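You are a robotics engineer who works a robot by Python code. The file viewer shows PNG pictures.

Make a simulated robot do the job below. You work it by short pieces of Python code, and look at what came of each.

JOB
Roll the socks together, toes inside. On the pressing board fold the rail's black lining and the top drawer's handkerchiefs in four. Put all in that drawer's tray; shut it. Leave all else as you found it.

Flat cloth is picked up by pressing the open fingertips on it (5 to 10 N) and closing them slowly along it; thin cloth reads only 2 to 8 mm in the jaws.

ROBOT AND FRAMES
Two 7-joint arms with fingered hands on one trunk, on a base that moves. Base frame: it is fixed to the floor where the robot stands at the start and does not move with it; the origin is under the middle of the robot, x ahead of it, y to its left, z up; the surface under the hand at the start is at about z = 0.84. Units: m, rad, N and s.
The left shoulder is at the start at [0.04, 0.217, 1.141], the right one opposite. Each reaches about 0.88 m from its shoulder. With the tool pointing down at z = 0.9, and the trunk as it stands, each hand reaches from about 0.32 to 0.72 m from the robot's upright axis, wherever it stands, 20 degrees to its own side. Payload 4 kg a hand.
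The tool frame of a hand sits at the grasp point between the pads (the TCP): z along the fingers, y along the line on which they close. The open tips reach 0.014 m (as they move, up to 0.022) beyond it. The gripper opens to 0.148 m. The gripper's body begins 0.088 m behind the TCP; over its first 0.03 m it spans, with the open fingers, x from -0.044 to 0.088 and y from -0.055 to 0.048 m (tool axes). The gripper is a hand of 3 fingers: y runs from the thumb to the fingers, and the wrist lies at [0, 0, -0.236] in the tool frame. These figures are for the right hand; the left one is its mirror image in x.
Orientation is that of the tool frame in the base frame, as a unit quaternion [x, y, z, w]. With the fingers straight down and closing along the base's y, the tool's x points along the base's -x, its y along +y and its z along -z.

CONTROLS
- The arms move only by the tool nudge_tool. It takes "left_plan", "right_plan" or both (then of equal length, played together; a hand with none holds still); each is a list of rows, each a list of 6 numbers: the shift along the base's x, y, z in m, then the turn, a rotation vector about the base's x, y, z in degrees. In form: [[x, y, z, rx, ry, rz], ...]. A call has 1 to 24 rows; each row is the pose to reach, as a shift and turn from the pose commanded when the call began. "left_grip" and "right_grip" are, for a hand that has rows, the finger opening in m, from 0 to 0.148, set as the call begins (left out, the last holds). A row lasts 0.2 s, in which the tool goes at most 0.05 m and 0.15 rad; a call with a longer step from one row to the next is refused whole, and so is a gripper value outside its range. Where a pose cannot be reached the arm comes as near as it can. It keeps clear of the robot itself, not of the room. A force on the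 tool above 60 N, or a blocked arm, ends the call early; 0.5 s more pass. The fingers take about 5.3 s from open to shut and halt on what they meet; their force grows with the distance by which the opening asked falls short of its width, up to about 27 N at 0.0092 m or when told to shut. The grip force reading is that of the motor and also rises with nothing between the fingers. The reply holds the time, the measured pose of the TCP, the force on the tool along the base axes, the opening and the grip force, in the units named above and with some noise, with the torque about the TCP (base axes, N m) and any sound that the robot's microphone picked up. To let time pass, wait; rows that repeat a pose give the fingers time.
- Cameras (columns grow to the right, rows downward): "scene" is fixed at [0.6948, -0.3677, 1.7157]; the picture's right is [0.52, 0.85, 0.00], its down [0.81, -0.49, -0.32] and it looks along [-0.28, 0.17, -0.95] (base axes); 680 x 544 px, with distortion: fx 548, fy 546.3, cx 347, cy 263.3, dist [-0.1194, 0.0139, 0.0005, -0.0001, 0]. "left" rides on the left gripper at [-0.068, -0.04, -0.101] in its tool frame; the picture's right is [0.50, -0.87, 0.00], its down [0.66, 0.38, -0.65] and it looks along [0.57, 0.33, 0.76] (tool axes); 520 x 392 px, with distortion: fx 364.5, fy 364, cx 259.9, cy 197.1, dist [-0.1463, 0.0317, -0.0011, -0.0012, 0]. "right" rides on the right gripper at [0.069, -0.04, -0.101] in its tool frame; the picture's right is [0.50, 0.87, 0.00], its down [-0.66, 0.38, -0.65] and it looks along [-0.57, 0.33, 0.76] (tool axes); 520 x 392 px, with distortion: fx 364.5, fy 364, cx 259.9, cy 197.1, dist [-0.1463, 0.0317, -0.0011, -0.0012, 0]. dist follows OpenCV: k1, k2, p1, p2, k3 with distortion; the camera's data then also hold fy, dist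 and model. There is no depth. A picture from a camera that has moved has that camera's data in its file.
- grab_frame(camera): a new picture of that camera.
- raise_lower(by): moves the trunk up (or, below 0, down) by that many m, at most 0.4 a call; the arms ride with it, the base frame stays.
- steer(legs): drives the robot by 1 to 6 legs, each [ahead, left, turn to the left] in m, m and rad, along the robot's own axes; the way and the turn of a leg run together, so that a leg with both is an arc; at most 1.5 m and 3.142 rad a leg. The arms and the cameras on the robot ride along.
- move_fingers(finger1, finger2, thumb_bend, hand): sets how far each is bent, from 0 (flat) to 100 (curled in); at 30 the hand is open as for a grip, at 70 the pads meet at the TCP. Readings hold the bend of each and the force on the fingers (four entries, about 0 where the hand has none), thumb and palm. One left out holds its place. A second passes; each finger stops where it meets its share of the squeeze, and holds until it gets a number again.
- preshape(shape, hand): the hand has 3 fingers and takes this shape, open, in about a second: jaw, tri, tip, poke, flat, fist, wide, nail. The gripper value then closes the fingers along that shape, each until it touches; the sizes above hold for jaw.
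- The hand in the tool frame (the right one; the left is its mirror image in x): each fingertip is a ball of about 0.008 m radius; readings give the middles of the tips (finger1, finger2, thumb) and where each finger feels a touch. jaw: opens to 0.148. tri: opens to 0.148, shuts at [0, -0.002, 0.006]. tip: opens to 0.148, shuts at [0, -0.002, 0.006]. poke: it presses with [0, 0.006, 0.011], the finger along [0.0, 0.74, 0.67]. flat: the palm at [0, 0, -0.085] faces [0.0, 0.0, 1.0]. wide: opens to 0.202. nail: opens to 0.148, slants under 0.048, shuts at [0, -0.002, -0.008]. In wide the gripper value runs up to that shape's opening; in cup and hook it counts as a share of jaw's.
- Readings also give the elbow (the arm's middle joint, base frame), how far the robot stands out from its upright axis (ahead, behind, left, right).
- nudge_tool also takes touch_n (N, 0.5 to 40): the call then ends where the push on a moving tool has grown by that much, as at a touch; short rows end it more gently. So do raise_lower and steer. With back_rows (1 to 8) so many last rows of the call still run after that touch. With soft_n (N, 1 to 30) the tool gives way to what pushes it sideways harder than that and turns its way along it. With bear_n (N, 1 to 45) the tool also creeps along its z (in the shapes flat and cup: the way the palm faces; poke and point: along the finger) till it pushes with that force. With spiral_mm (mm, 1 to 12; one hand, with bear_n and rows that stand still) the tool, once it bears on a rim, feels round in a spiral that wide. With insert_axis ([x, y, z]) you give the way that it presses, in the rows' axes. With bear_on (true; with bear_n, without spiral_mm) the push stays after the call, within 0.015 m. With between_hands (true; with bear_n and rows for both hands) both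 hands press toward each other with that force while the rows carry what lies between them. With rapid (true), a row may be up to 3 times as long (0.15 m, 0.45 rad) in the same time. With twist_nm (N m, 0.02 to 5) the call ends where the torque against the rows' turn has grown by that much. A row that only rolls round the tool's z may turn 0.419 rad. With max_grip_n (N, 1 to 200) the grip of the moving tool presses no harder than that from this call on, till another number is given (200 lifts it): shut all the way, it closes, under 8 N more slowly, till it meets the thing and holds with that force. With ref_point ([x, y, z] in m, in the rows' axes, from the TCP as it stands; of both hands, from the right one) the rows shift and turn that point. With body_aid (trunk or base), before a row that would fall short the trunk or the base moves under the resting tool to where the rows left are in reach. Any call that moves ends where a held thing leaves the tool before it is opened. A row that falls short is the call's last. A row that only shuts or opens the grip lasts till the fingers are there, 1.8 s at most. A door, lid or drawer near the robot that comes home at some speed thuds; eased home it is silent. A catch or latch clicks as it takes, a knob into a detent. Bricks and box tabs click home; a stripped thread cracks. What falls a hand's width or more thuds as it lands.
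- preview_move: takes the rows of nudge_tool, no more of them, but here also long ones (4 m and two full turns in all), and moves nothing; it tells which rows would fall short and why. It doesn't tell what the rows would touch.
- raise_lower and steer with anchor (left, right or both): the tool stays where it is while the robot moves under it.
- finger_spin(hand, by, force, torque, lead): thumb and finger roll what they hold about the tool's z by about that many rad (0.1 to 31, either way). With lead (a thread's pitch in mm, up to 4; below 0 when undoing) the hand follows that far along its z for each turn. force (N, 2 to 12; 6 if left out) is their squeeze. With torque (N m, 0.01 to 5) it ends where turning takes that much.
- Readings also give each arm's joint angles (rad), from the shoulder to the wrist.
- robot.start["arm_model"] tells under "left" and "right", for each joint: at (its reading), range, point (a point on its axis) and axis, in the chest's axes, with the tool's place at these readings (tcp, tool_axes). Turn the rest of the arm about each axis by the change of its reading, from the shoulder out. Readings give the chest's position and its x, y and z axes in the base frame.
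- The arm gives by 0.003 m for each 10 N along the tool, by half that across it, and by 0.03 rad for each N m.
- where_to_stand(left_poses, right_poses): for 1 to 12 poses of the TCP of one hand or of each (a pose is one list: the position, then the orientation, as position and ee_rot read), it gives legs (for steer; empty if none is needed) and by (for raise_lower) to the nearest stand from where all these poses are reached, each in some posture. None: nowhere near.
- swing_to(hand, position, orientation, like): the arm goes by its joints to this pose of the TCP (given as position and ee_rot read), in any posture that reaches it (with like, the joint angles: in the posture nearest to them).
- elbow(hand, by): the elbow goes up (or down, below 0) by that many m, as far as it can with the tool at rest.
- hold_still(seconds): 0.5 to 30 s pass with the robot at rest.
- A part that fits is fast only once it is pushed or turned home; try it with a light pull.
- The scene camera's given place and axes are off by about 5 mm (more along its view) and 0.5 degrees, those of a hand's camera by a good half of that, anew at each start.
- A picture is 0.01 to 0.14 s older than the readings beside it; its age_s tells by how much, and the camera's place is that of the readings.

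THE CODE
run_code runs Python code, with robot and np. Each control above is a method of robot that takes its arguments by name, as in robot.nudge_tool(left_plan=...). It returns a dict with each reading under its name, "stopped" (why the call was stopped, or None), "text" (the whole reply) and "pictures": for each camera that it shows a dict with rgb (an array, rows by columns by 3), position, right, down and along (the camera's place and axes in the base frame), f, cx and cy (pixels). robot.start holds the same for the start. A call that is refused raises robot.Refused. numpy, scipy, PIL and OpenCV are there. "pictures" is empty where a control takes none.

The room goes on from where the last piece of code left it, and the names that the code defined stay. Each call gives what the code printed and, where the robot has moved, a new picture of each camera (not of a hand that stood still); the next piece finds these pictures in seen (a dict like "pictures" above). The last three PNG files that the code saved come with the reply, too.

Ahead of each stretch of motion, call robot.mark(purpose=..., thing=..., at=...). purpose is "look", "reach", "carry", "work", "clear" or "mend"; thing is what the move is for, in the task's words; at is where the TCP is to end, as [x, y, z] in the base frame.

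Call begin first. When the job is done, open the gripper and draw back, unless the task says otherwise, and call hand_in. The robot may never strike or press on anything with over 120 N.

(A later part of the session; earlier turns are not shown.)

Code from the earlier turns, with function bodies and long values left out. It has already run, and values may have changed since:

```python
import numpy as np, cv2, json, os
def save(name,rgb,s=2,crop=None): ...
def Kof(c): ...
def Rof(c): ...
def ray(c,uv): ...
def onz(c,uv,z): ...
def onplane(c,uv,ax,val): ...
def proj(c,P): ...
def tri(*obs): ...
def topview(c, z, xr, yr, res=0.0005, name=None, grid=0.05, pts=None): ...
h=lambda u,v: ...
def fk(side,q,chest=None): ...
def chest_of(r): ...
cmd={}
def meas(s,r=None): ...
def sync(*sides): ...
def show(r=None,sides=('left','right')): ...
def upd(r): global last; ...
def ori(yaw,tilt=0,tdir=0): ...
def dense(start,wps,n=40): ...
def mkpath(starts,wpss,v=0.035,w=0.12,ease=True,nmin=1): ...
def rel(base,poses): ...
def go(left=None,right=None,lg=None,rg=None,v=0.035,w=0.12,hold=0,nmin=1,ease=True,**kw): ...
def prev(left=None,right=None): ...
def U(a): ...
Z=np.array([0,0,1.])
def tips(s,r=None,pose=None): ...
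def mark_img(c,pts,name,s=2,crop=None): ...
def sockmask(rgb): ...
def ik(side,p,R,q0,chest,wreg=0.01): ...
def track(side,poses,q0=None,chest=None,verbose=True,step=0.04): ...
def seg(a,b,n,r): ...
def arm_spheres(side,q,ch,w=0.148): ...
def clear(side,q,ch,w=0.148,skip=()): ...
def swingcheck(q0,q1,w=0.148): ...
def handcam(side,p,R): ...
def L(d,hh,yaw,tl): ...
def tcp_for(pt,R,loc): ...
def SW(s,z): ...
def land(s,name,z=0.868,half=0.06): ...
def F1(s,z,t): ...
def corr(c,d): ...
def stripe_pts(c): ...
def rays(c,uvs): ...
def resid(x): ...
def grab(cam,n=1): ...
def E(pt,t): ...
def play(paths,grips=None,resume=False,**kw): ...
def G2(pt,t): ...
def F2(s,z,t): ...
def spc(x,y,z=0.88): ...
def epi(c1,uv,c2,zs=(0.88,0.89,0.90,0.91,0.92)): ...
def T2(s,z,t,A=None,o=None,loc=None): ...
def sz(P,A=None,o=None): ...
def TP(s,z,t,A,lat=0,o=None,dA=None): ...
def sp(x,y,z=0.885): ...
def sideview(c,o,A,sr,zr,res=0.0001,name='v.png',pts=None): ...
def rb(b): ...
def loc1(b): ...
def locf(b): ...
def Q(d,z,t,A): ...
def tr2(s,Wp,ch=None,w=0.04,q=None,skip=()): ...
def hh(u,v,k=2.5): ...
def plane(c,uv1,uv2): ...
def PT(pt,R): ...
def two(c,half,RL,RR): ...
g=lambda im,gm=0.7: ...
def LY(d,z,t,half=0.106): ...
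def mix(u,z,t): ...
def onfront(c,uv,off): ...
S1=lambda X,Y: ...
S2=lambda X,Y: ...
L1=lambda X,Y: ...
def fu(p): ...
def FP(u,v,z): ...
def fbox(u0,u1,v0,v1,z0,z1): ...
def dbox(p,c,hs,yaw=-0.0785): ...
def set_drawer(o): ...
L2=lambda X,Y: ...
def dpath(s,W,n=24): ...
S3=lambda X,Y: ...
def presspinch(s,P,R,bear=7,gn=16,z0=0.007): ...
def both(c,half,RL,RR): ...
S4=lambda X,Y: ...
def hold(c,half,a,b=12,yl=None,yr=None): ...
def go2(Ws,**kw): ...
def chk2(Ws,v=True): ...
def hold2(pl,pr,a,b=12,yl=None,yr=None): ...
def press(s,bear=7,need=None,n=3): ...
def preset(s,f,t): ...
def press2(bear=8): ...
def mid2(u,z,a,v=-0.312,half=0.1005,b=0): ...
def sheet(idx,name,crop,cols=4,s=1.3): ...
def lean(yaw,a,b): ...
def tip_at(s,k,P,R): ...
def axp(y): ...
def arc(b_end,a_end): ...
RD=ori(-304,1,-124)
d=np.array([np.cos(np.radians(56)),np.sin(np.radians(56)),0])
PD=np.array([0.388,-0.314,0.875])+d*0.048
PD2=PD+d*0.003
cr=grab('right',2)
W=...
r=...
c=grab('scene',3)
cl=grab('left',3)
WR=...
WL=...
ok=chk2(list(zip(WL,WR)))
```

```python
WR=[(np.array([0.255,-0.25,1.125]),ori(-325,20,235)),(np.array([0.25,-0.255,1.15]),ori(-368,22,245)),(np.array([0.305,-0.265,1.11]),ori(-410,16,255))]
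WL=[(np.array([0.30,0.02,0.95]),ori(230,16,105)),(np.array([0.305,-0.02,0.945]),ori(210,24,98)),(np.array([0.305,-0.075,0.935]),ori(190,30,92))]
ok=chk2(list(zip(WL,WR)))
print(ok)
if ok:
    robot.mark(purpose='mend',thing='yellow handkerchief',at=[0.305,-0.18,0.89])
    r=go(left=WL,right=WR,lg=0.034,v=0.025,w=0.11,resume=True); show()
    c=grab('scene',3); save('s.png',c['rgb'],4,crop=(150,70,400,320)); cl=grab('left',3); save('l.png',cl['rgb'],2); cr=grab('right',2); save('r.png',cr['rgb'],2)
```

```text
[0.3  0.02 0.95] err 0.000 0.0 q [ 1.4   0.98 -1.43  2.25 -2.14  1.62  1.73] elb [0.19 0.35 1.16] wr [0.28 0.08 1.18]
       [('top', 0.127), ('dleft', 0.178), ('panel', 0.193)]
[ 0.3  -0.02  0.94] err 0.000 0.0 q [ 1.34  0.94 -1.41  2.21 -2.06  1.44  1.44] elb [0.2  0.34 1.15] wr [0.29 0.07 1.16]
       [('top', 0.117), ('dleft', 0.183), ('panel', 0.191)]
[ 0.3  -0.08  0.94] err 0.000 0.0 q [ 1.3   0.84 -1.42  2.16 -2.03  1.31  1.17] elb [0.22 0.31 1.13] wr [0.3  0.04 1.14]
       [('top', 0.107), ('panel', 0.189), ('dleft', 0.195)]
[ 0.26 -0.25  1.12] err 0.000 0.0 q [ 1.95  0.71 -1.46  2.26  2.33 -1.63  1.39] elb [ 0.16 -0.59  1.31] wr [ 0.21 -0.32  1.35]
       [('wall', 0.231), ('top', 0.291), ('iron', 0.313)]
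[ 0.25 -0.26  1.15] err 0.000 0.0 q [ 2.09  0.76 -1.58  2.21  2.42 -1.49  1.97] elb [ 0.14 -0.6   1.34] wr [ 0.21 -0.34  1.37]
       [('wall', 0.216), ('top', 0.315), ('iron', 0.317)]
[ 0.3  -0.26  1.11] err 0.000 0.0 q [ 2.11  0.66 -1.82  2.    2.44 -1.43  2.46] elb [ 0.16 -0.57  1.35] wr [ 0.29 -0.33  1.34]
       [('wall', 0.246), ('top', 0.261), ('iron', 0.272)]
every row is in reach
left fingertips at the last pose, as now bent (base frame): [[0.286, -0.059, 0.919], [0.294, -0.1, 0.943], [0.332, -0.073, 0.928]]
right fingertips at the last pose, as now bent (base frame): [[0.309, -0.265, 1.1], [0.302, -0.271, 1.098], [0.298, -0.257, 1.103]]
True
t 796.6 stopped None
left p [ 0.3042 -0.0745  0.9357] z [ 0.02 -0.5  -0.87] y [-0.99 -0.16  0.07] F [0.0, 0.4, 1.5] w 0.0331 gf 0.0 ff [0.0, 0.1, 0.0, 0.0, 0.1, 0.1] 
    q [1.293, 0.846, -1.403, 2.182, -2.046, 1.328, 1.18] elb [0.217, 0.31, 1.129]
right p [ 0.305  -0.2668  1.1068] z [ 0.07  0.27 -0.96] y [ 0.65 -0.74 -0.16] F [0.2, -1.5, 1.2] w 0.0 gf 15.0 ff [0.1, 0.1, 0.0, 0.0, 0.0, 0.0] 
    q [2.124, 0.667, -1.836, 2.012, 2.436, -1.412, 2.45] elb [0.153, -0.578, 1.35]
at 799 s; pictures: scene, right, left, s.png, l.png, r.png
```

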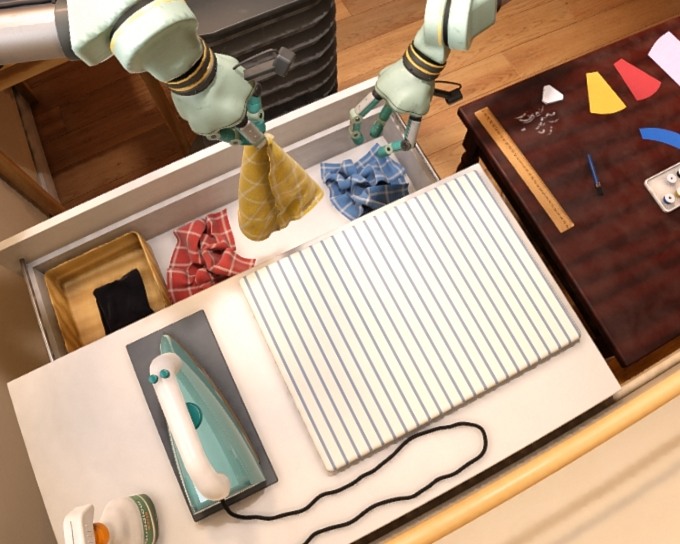

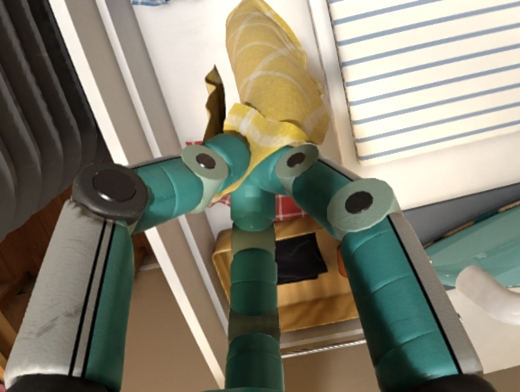

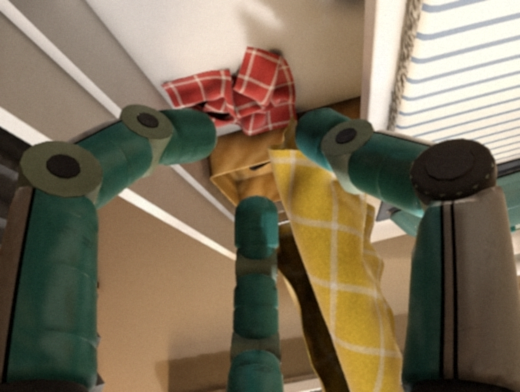

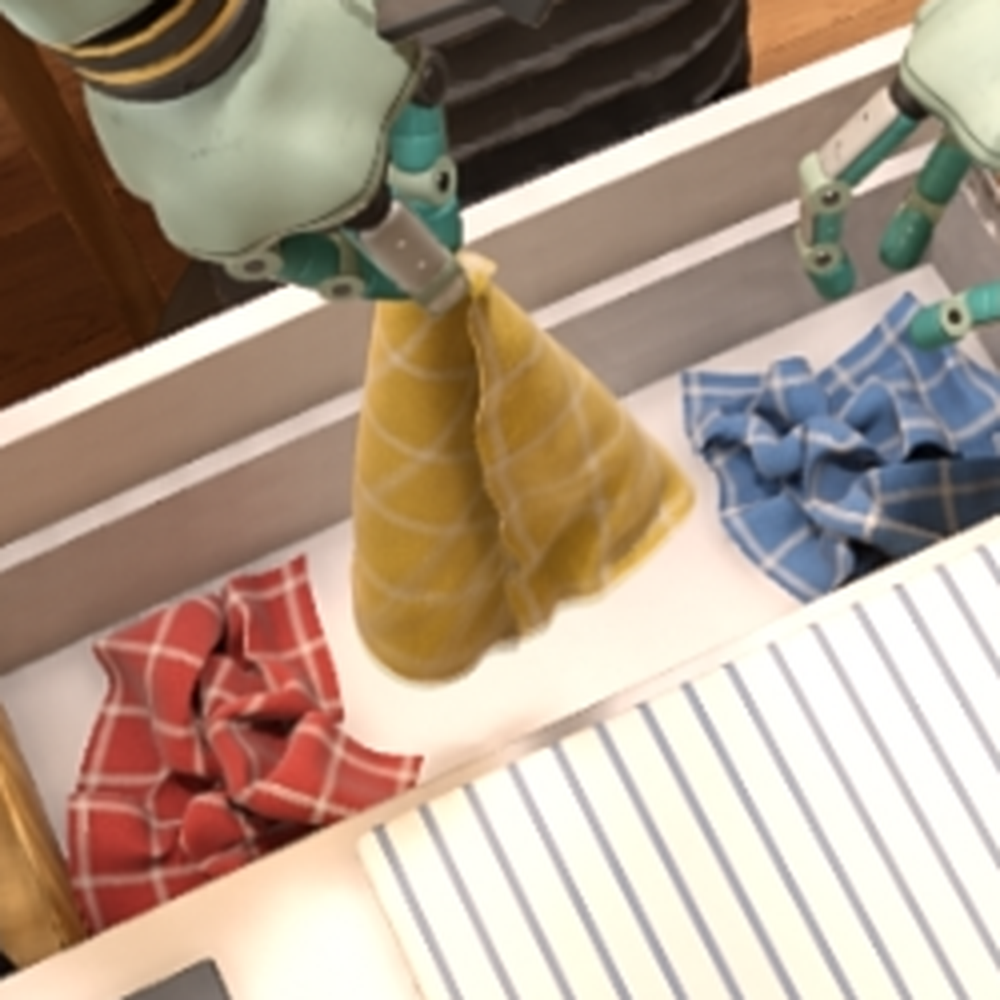

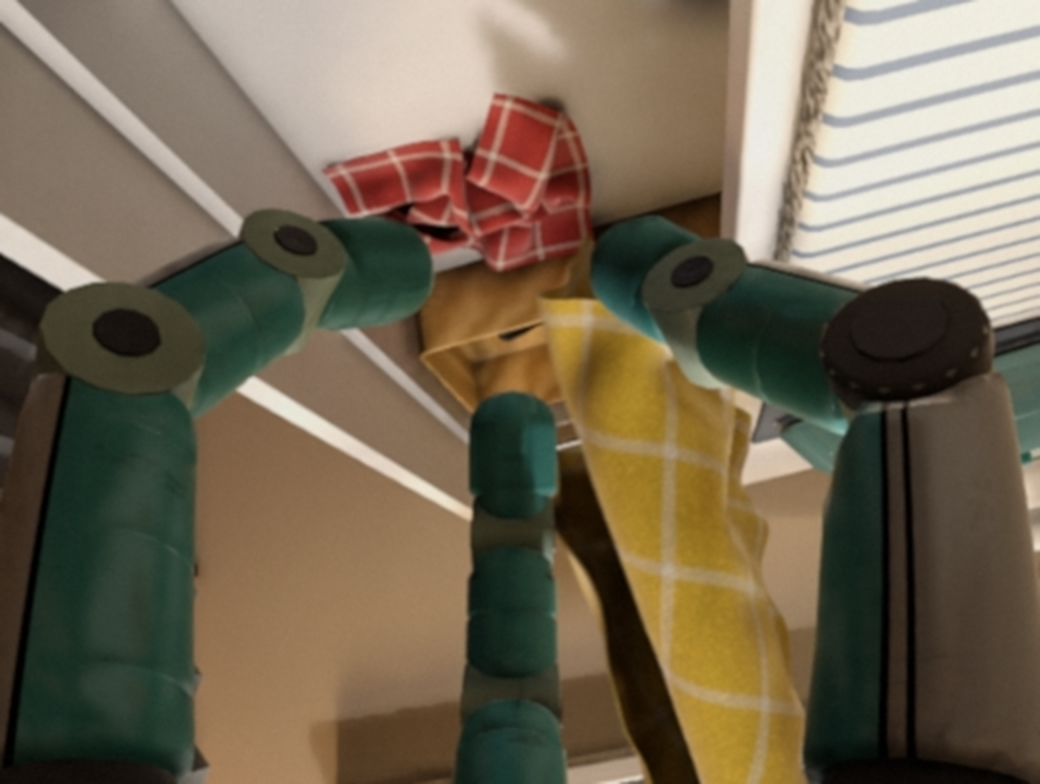

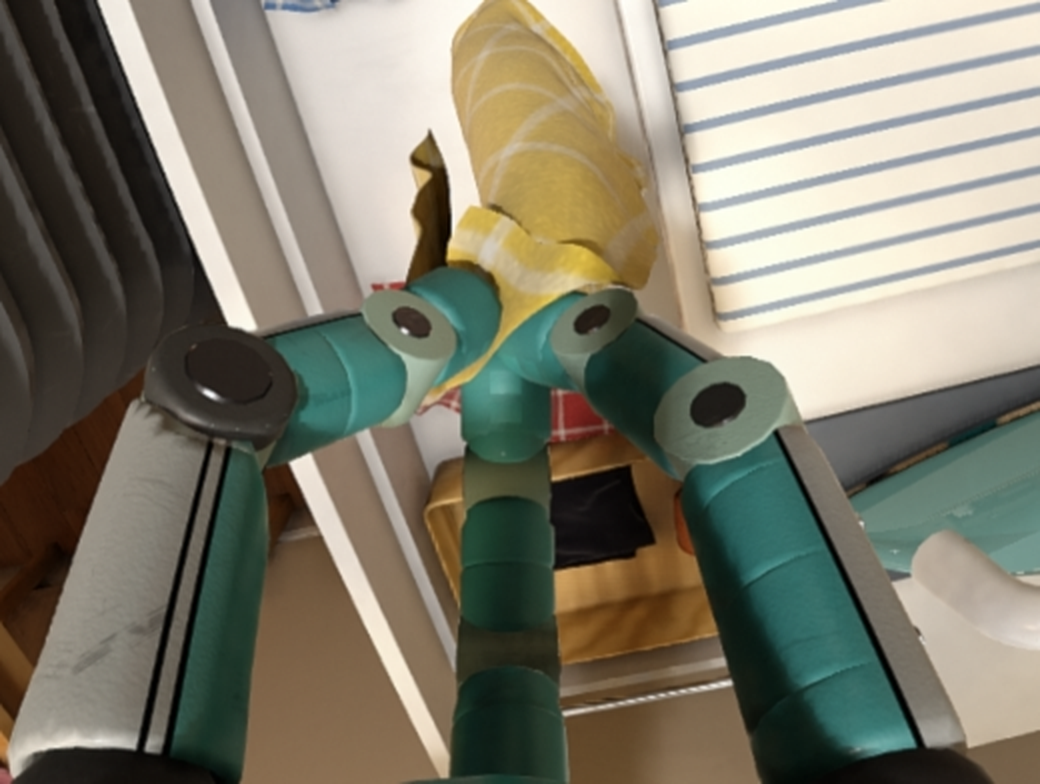

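```python
upd(robot.hold_still(seconds=2.0))
c=grab('scene',1); cl=grab('left',1); cr=grab('right',1); c2=grab('scene',1); cl2=grab('left',1)
save('s.png',c['rgb'],8,crop=(225,130,345,250)); save('l.png',cl['rgb'],3,crop=(180,80,440,392)); save('r.png',cr['rgb'],4,crop=(170,0,370,170))
print(np.abs(cl['rgb'].astype(int)-cl2['rgb']).mean(), np.abs(c['rgb'][130:250,225:345].astype(int)-c2['rgb'][130:250,225:345]).mean())
```

```text
4.825969714809 0.6828240740740741
at 801 s; pictures: scene, s.png, l.png, r.png
```

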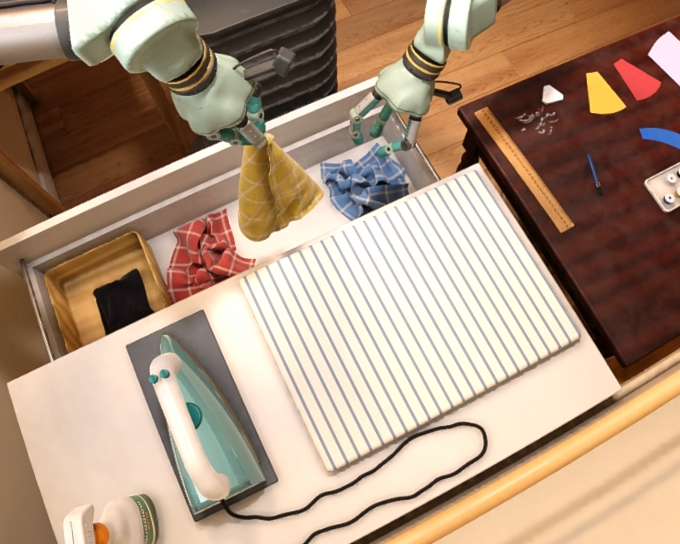

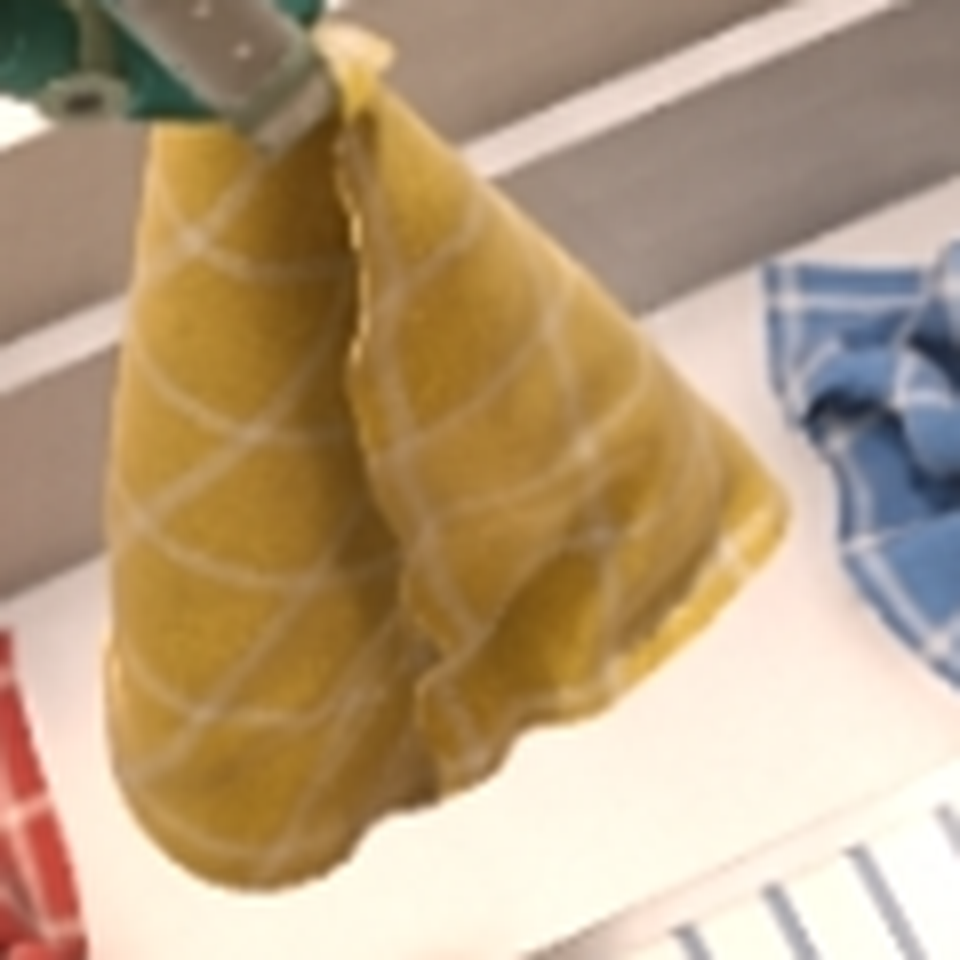

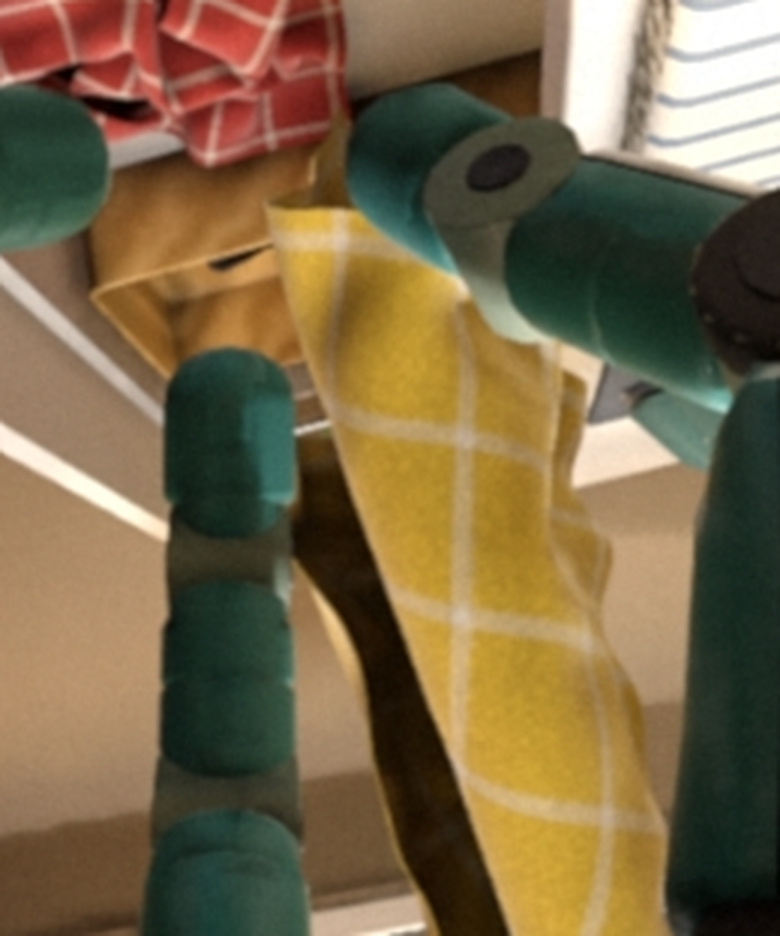

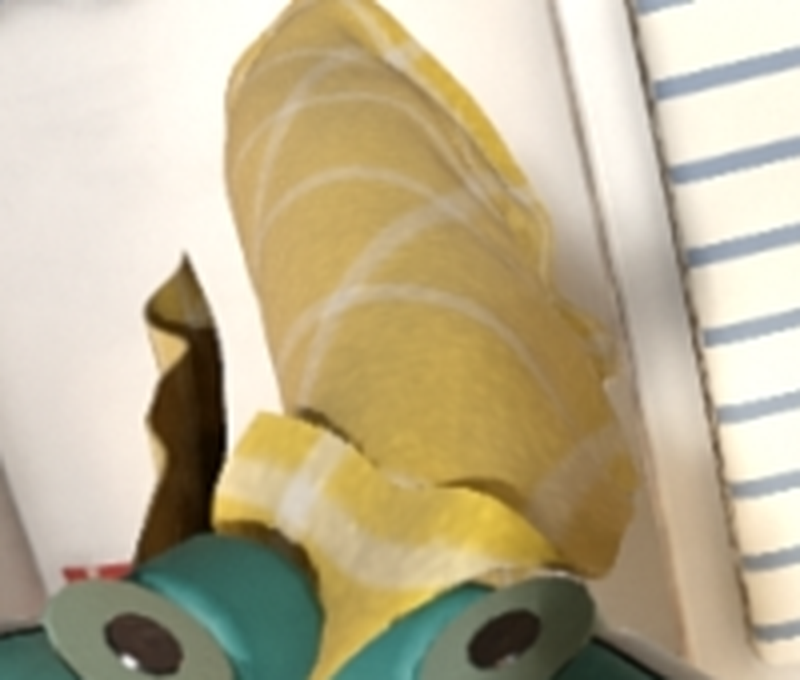

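```python
def px(u,v,k,off): return ((u+.5)/k-.5+off[0],(v+.5)/k-.5+off[1])
D0=tips('right').mean(0)
print('fold',tri((c,px(790,510,8,(225,130))),(cl,px(270,205,3,(180,80)))))
print('C?',tri((c,px(440,795,8,(225,130))),(cl,px(582,380,3,(180,80)))),tri((c,px(440,795,8,(225,130))),(cr,px(612,350,4,(170,0)))))
o,dd=ray(cr,px(185,255,4,(170,0)))
im=cl['rgb'].copy(); im2=c['rgb'].copy()
im=cv2.resize(im,None,fx=2,fy=2,interpolation=cv2.INTER_CUBIC); im2=cv2.resize(im2,None,fx=4,fy=4,interpolation=cv2.INTER_CUBIC)
for t in np.arange(0.24,0.40,0.01):
    P=o+dd*t; uv=proj(cl,P)[0]; uv2=proj(c,P)[0]; print(round(t,2),P.round(3),round(np.linalg.norm(P-D0),3),uv.round(0))
    cv2.circle(im,(int(uv[0]*2),int(uv[1]*2)),3,(255,0,0),-1); cv2.circle(im2,(int(uv2[0]*4),int(uv2[1]*4)),3,(255,0,0),-1)
save('l.png',im,1); save('s.png',im2[440:1040,860:1460],1.5)
```

```text
fold (array([ 0.3045, -0.1804,  0.8637]), [0.0115, 0.0115])
C? (array([ 0.3545, -0.2806,  0.9018]), [0.002, 0.002]) (array([ 0.3551, -0.2785,  0.9048]), [0.0031, 0.0031])
0.24 [ 0.29  -0.225  0.993] 0.115 [315. 332.]
0.25 [ 0.288 -0.225  0.983] 0.124 [310. 318.]
0.26 [ 0.287 -0.225  0.973] 0.134 [305. 305.]
0.27 [ 0.285 -0.226  0.963] 0.143 [300. 292.]
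0.28 [ 0.284 -0.226  0.953] 0.153 [295. 279.]
0.29 [ 0.282 -0.226  0.943] 0.163 [290. 266.]
0.3 [ 0.28  -0.226  0.933] 0.172 [286. 254.]
0.31 [ 0.279 -0.226  0.924] 0.182 [281. 242.]
0.32 [ 0.277 -0.226  0.914] 0.192 [277. 230.]
0.33 [ 0.276 -0.226  0.904] 0.202 [272. 219.]
0.34 [ 0.274 -0.227  0.894] 0.211 [268. 208.]
0.35 [ 0.273 -0.227  0.884] 0.221 [264. 197.]
0.36 [ 0.271 -0.227  0.874] 0.231 [260. 186.]
0.37 [ 0.27  -0.227  0.864] 0.241 [256. 176.]
0.38 [ 0.268 -0.227  0.854] 0.251 [252. 166.]
0.39 [ 0.267 -0.227  0.845] 0.261 [248. 156.]
0.4 [ 0.265 -0.227  0.835] 0.27 [245. 147.]
at 801 s; pictures: l.png, s.png
```

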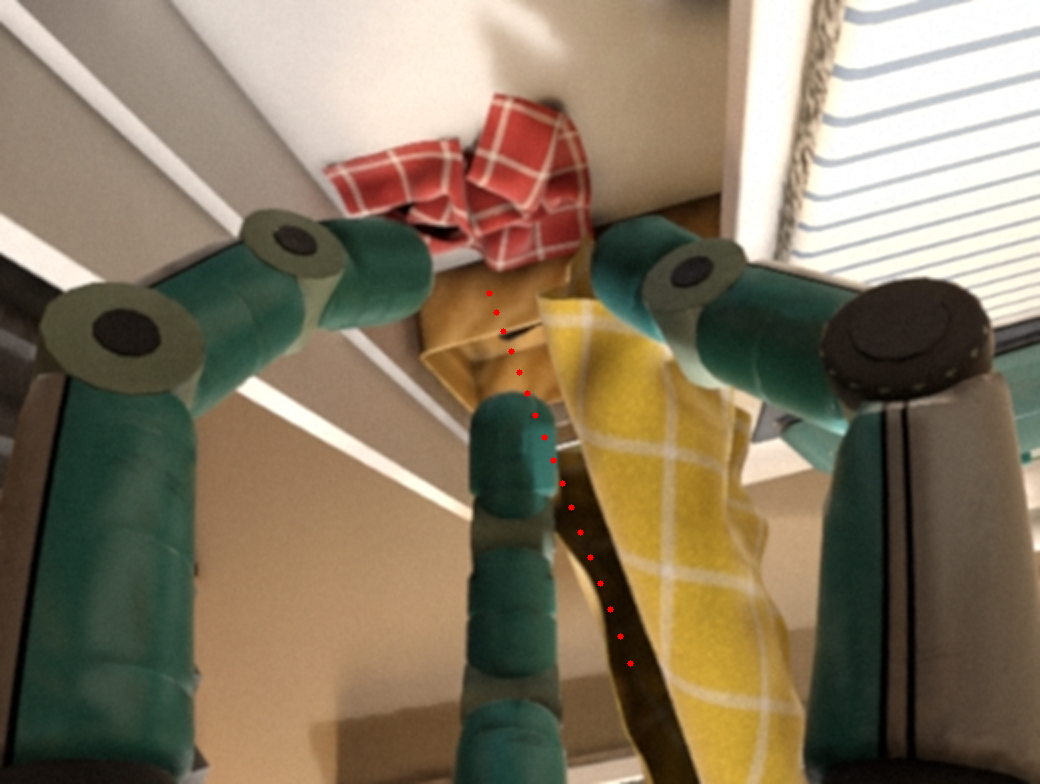

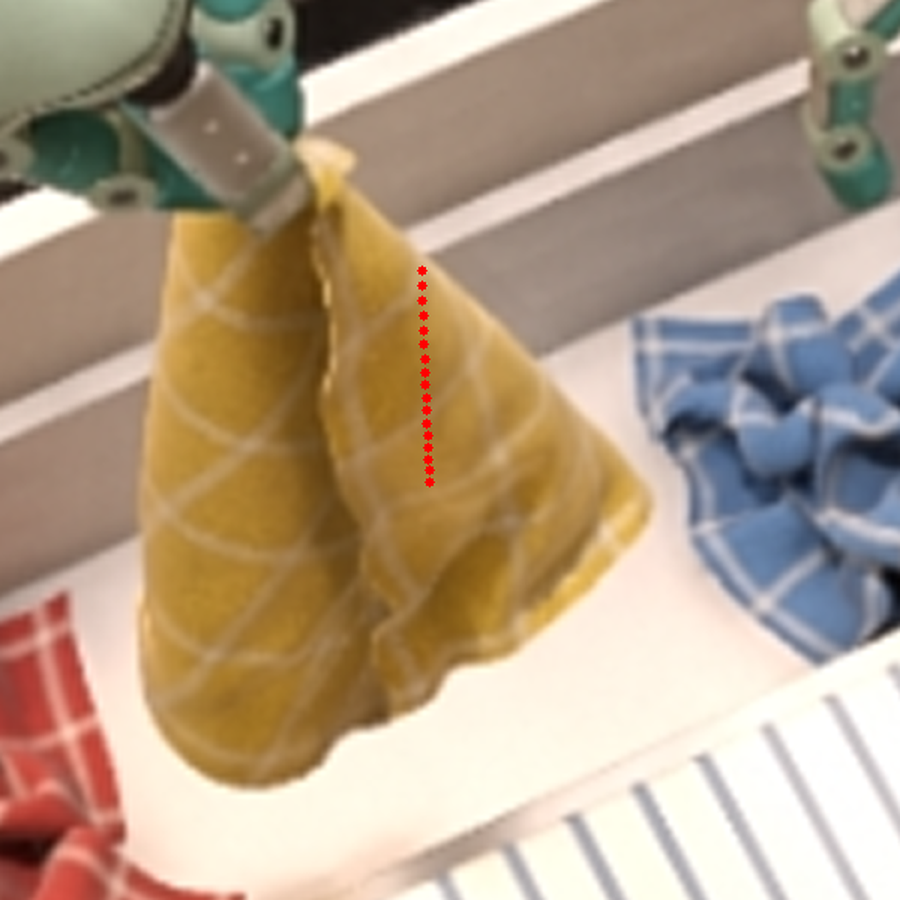

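```python
RB=ori(190,66,103); zb=RB.as_matrix()[:,2]; yb=RB.as_matrix()[:,1]
PB=np.array([0.280,-0.243,0.921])+yb*0.006-zb*0.004
print(zb,yb,PB)
WL=[(np.array([0.278,-0.115,0.945]),ori(190,50,100)),(PB-zb*0.065,RB)]
tr2('left',WL+[(PB,RB)],w=0.03)
if 'every row' in prev(left=WL+[(PB,RB)])['text']:
    r=go(left=WL,lg=0.028,v=0.025); show(sides=('left',)); print(tips('left').round(3))
    c=grab('scene',2); cl=grab('left',2); cr=grab('right',2)
    save('s.png',c['rgb'],6,crop=(225,100,385,260)); save('l.png',cl['rgb'],2); save('r.png',cr['rgb'],4,crop=(130,0,370,170))
```

```text
[ 0.2055 -0.8901 -0.4067] [-0.9778 -0.2039 -0.0478] [ 0.2733 -0.2407  0.9223]
[ 0.28 -0.12  0.94] err 0.000 0.0 q [ 1.02  0.91 -1.27  2.33 -2.19  0.95  1.36] elb [0.18 0.33 1.07] wr [0.25 0.06 1.1 ]
       [('board', 0.119), ('top', 0.121), ('panel', 0.16)]
[ 0.26 -0.18  0.95] err 0.000 0.0 q [ 0.75  0.77 -1.17  2.35 -2.53  0.77  1.53] elb [0.16 0.3  1.  ] wr [0.21 0.03 1.04]
       [('top', 0.125), ('board', 0.127), ('panel', 0.143)]
[ 0.27 -0.24  0.92] err 0.000 0.0 q [ 0.73  0.59 -1.21  2.21 -2.63  0.8   1.53] elb [0.18 0.24 0.97] wr [ 0.22 -0.03  1.02]
       [('top', 0.095), ('board', 0.1), ('panel', 0.125)]
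every row is in reach
left fingertips at the last pose, as now bent (base frame): [[0.261, -0.239, 0.9], [0.263, -0.257, 0.939], [0.298, -0.24, 0.921]]
t 803.4 stopped None
left p [ 0.259  -0.1829  0.9491] z [ 0.21 -0.89 -0.41] y [-0.98 -0.2  -0.05] F [1.9, 1.1, 0.4] w 0.0277 gf 0.0 ff [0.0, 0.0, 0.0, 0.0, 0.1, 0.0] 
    q [0.773, 0.787, -1.208, 2.37, -2.56, 0.749, 1.583] elb [0.162, 0.3, 1.006]
[[ 0.248 -0.183  0.929]
 [ 0.25  -0.199  0.964]
 [ 0.281 -0.184  0.948]]
at 804 s; pictures: scene, left, s.png, l.png, r.png
```

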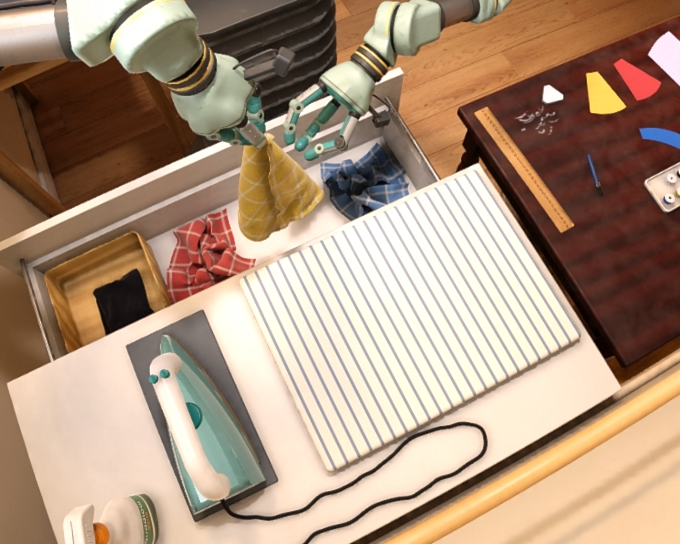

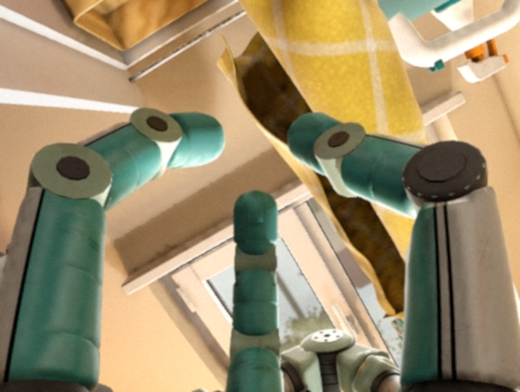

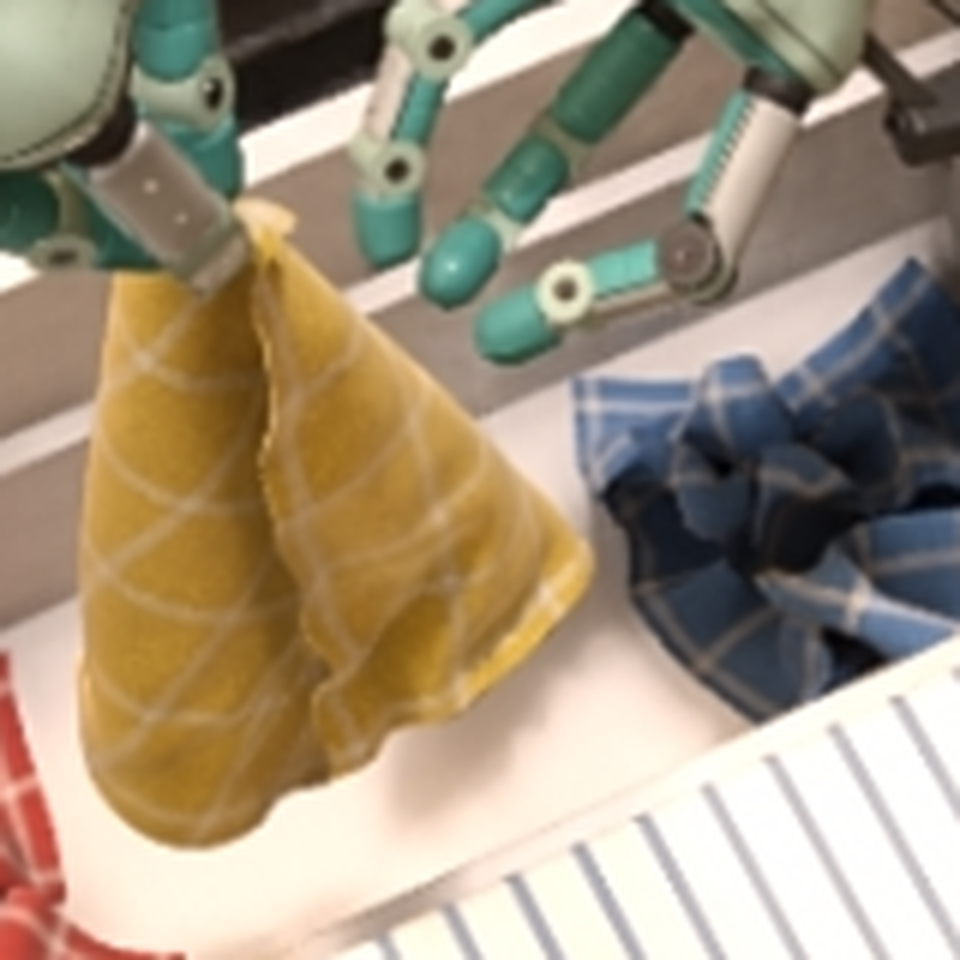

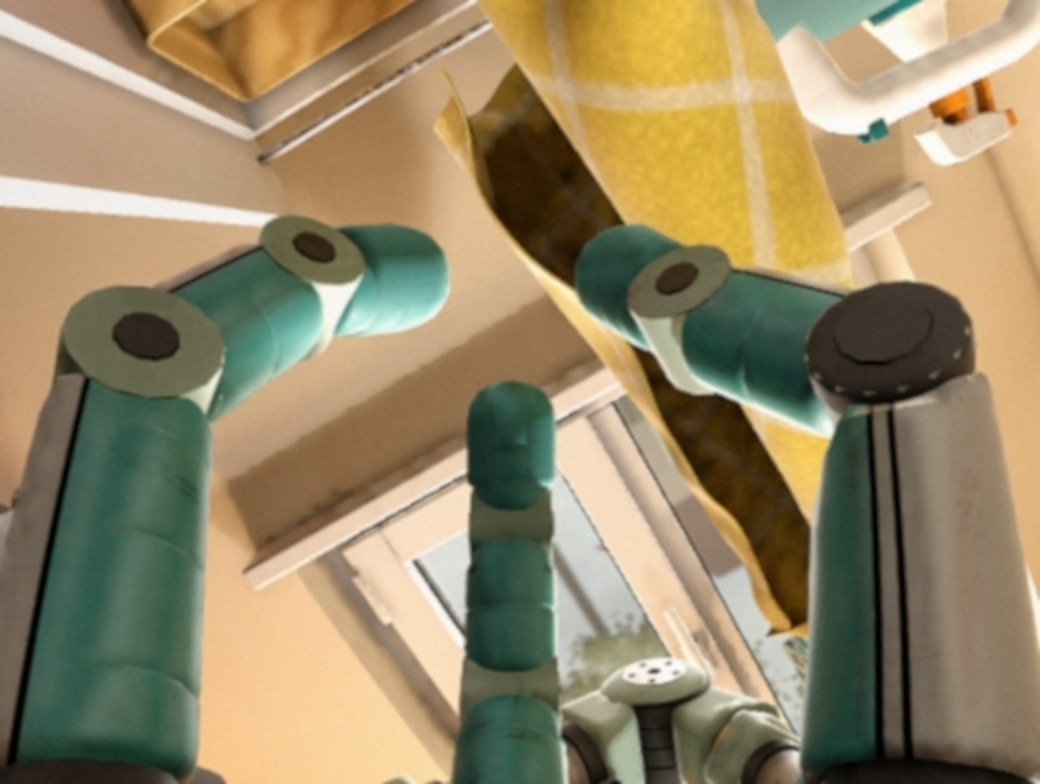

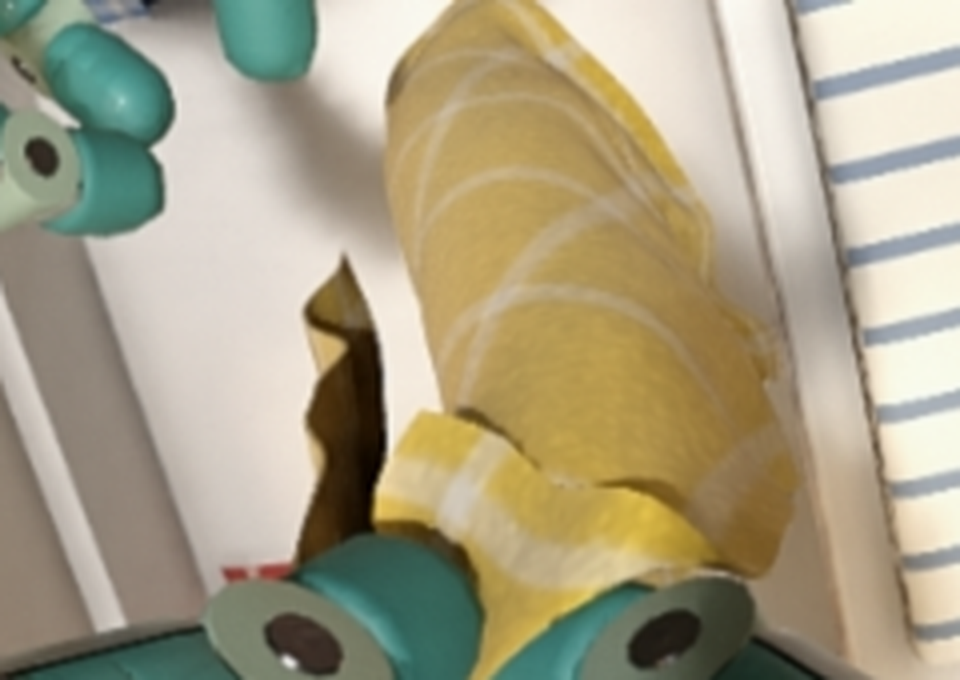

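```python
Bt=tri((cl,px(445,73,2,(0,0))),(cr,px(344,255,4,(130,0)))); print('tip',Bt)
print('bend',tri((cl,px(436,127,2,(0,0))),(cr,px(306,308,4,(130,0)))))
for uv in [(470,118),(517,68)]:
    o,dd=ray(cl,px(*uv,2,(0,0)))
    for t in np.arange(0.15,0.24,0.015):
        P=o+dd*t; q=(proj(cr,P)[0]-np.array([130,0]))*4; print(uv,P.round(3),q.round(0))
```

```text
tip (array([ 0.2738, -0.2266,  0.8922]), [0.0, 0.0])
bend (array([ 0.2642, -0.2342,  0.9003]), [0.0013, 0.0013])
(470, 118) [ 0.274 -0.205  0.907] [295. 157.]
(470, 118) [ 0.274 -0.219  0.905] [322. 225.]
(470, 118) [ 0.273 -0.234  0.902] [348. 291.]
(470, 118) [ 0.273 -0.249  0.9  ] [373. 354.]
(470, 118) [ 0.273 -0.264  0.898] [397. 415.]
(470, 118) [ 0.273 -0.279  0.895] [420. 474.]
(517, 68) [ 0.287 -0.204  0.904] [352. 131.]
(517, 68) [ 0.288 -0.218  0.901] [383. 197.]
(517, 68) [ 0.289 -0.233  0.898] [413. 260.]
(517, 68) [ 0.29  -0.248  0.896] [442. 321.]
(517, 68) [ 0.291 -0.263  0.893] [470. 381.]
(517, 68) [ 0.292 -0.277  0.89 ] [496. 437.]
at 804 s; pictures: none, as the robot has not moved
```

```python
PB=np.array([0.2645,-0.245,0.906])
r=go(left=[(np.array([0.258,-0.208,0.920]),RB),(PB,RB)],v=0.014,resume=True); print(tips('left').round(3))
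cl=grab('left',2); cr=grab('right',2)
save('l.png',cl['rgb'],2); save('r.png',cr['rgb'],4,crop=(130,0,370,170))
```

```text
[[ 0.253 -0.244  0.886]
 [ 0.254 -0.26   0.921]
 [ 0.286 -0.245  0.905]]
at 809 s; pictures: scene, left, l.png, r.png
```

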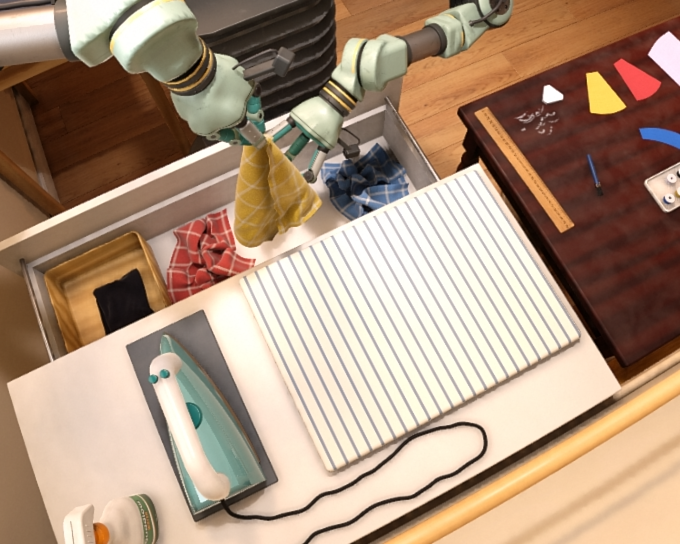

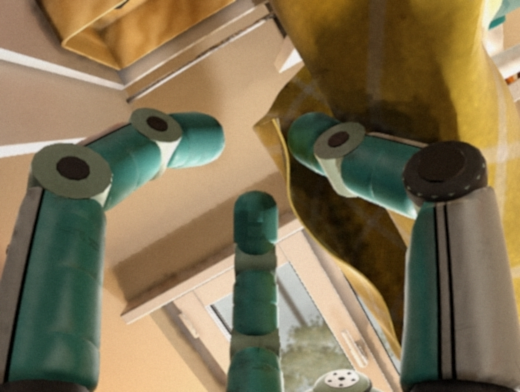

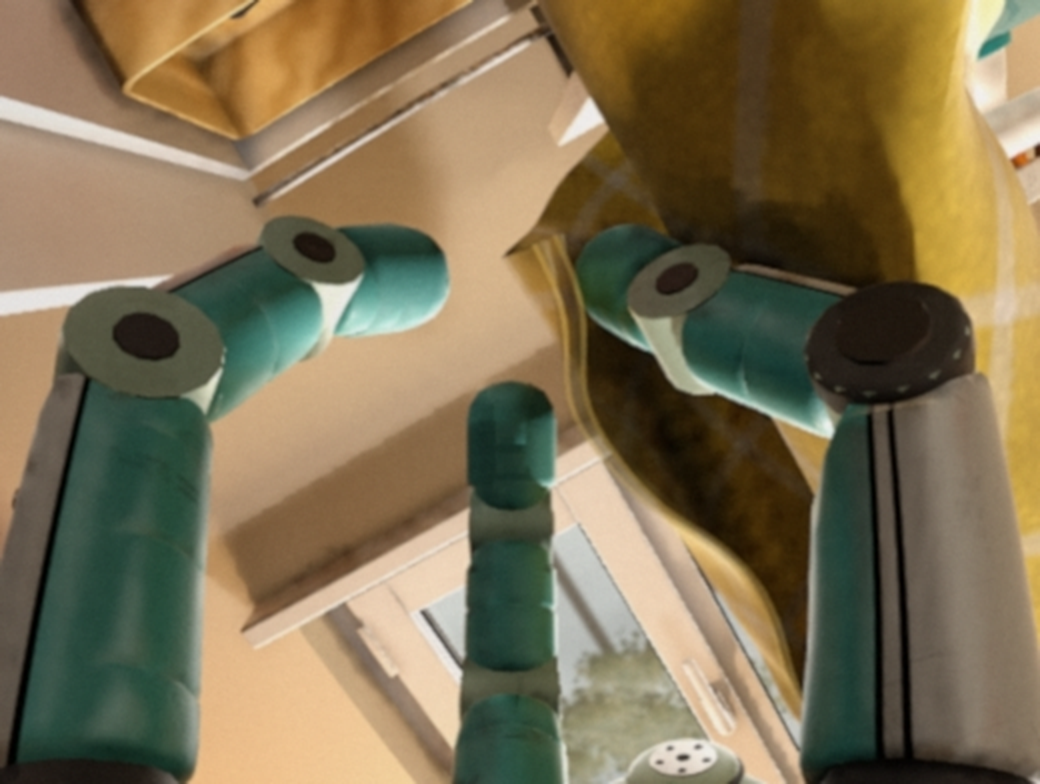

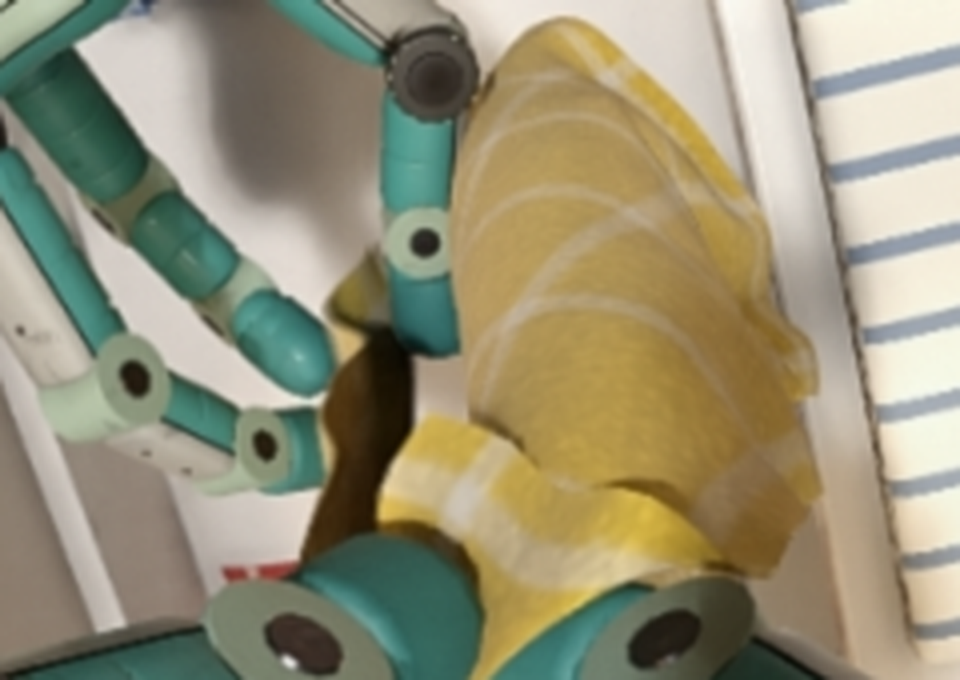

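```python
r=go(left=[(PB+np.array([0.006,-0.006,0.0]),RB)],lg=0,hold=4,max_grip_n=15,resume=True); show(sides=('left',))
cl=grab('left',2); cr=grab('right',2)
save('l.png',cl['rgb'],2); save('r.png',cr['rgb'],4,crop=(130,0,370,170))
```

```text
t 813.0 stopped None
left p [ 0.2696 -0.2499  0.9067] z [ 0.21 -0.89 -0.41] y [-0.98 -0.2  -0.05] F [2.4, 0.7, 0.7] w 0.0 gf 14.0 ff [0.0, 0.1, 0.0, 0.0, 0.1, 0.0] 
    q [0.717, 0.571, -1.244, 2.194, -2.695, 0.775, 1.562] elb [0.1741, 0.233, 0.96]
at 815 s; pictures: scene, left, l.png, r.png
```

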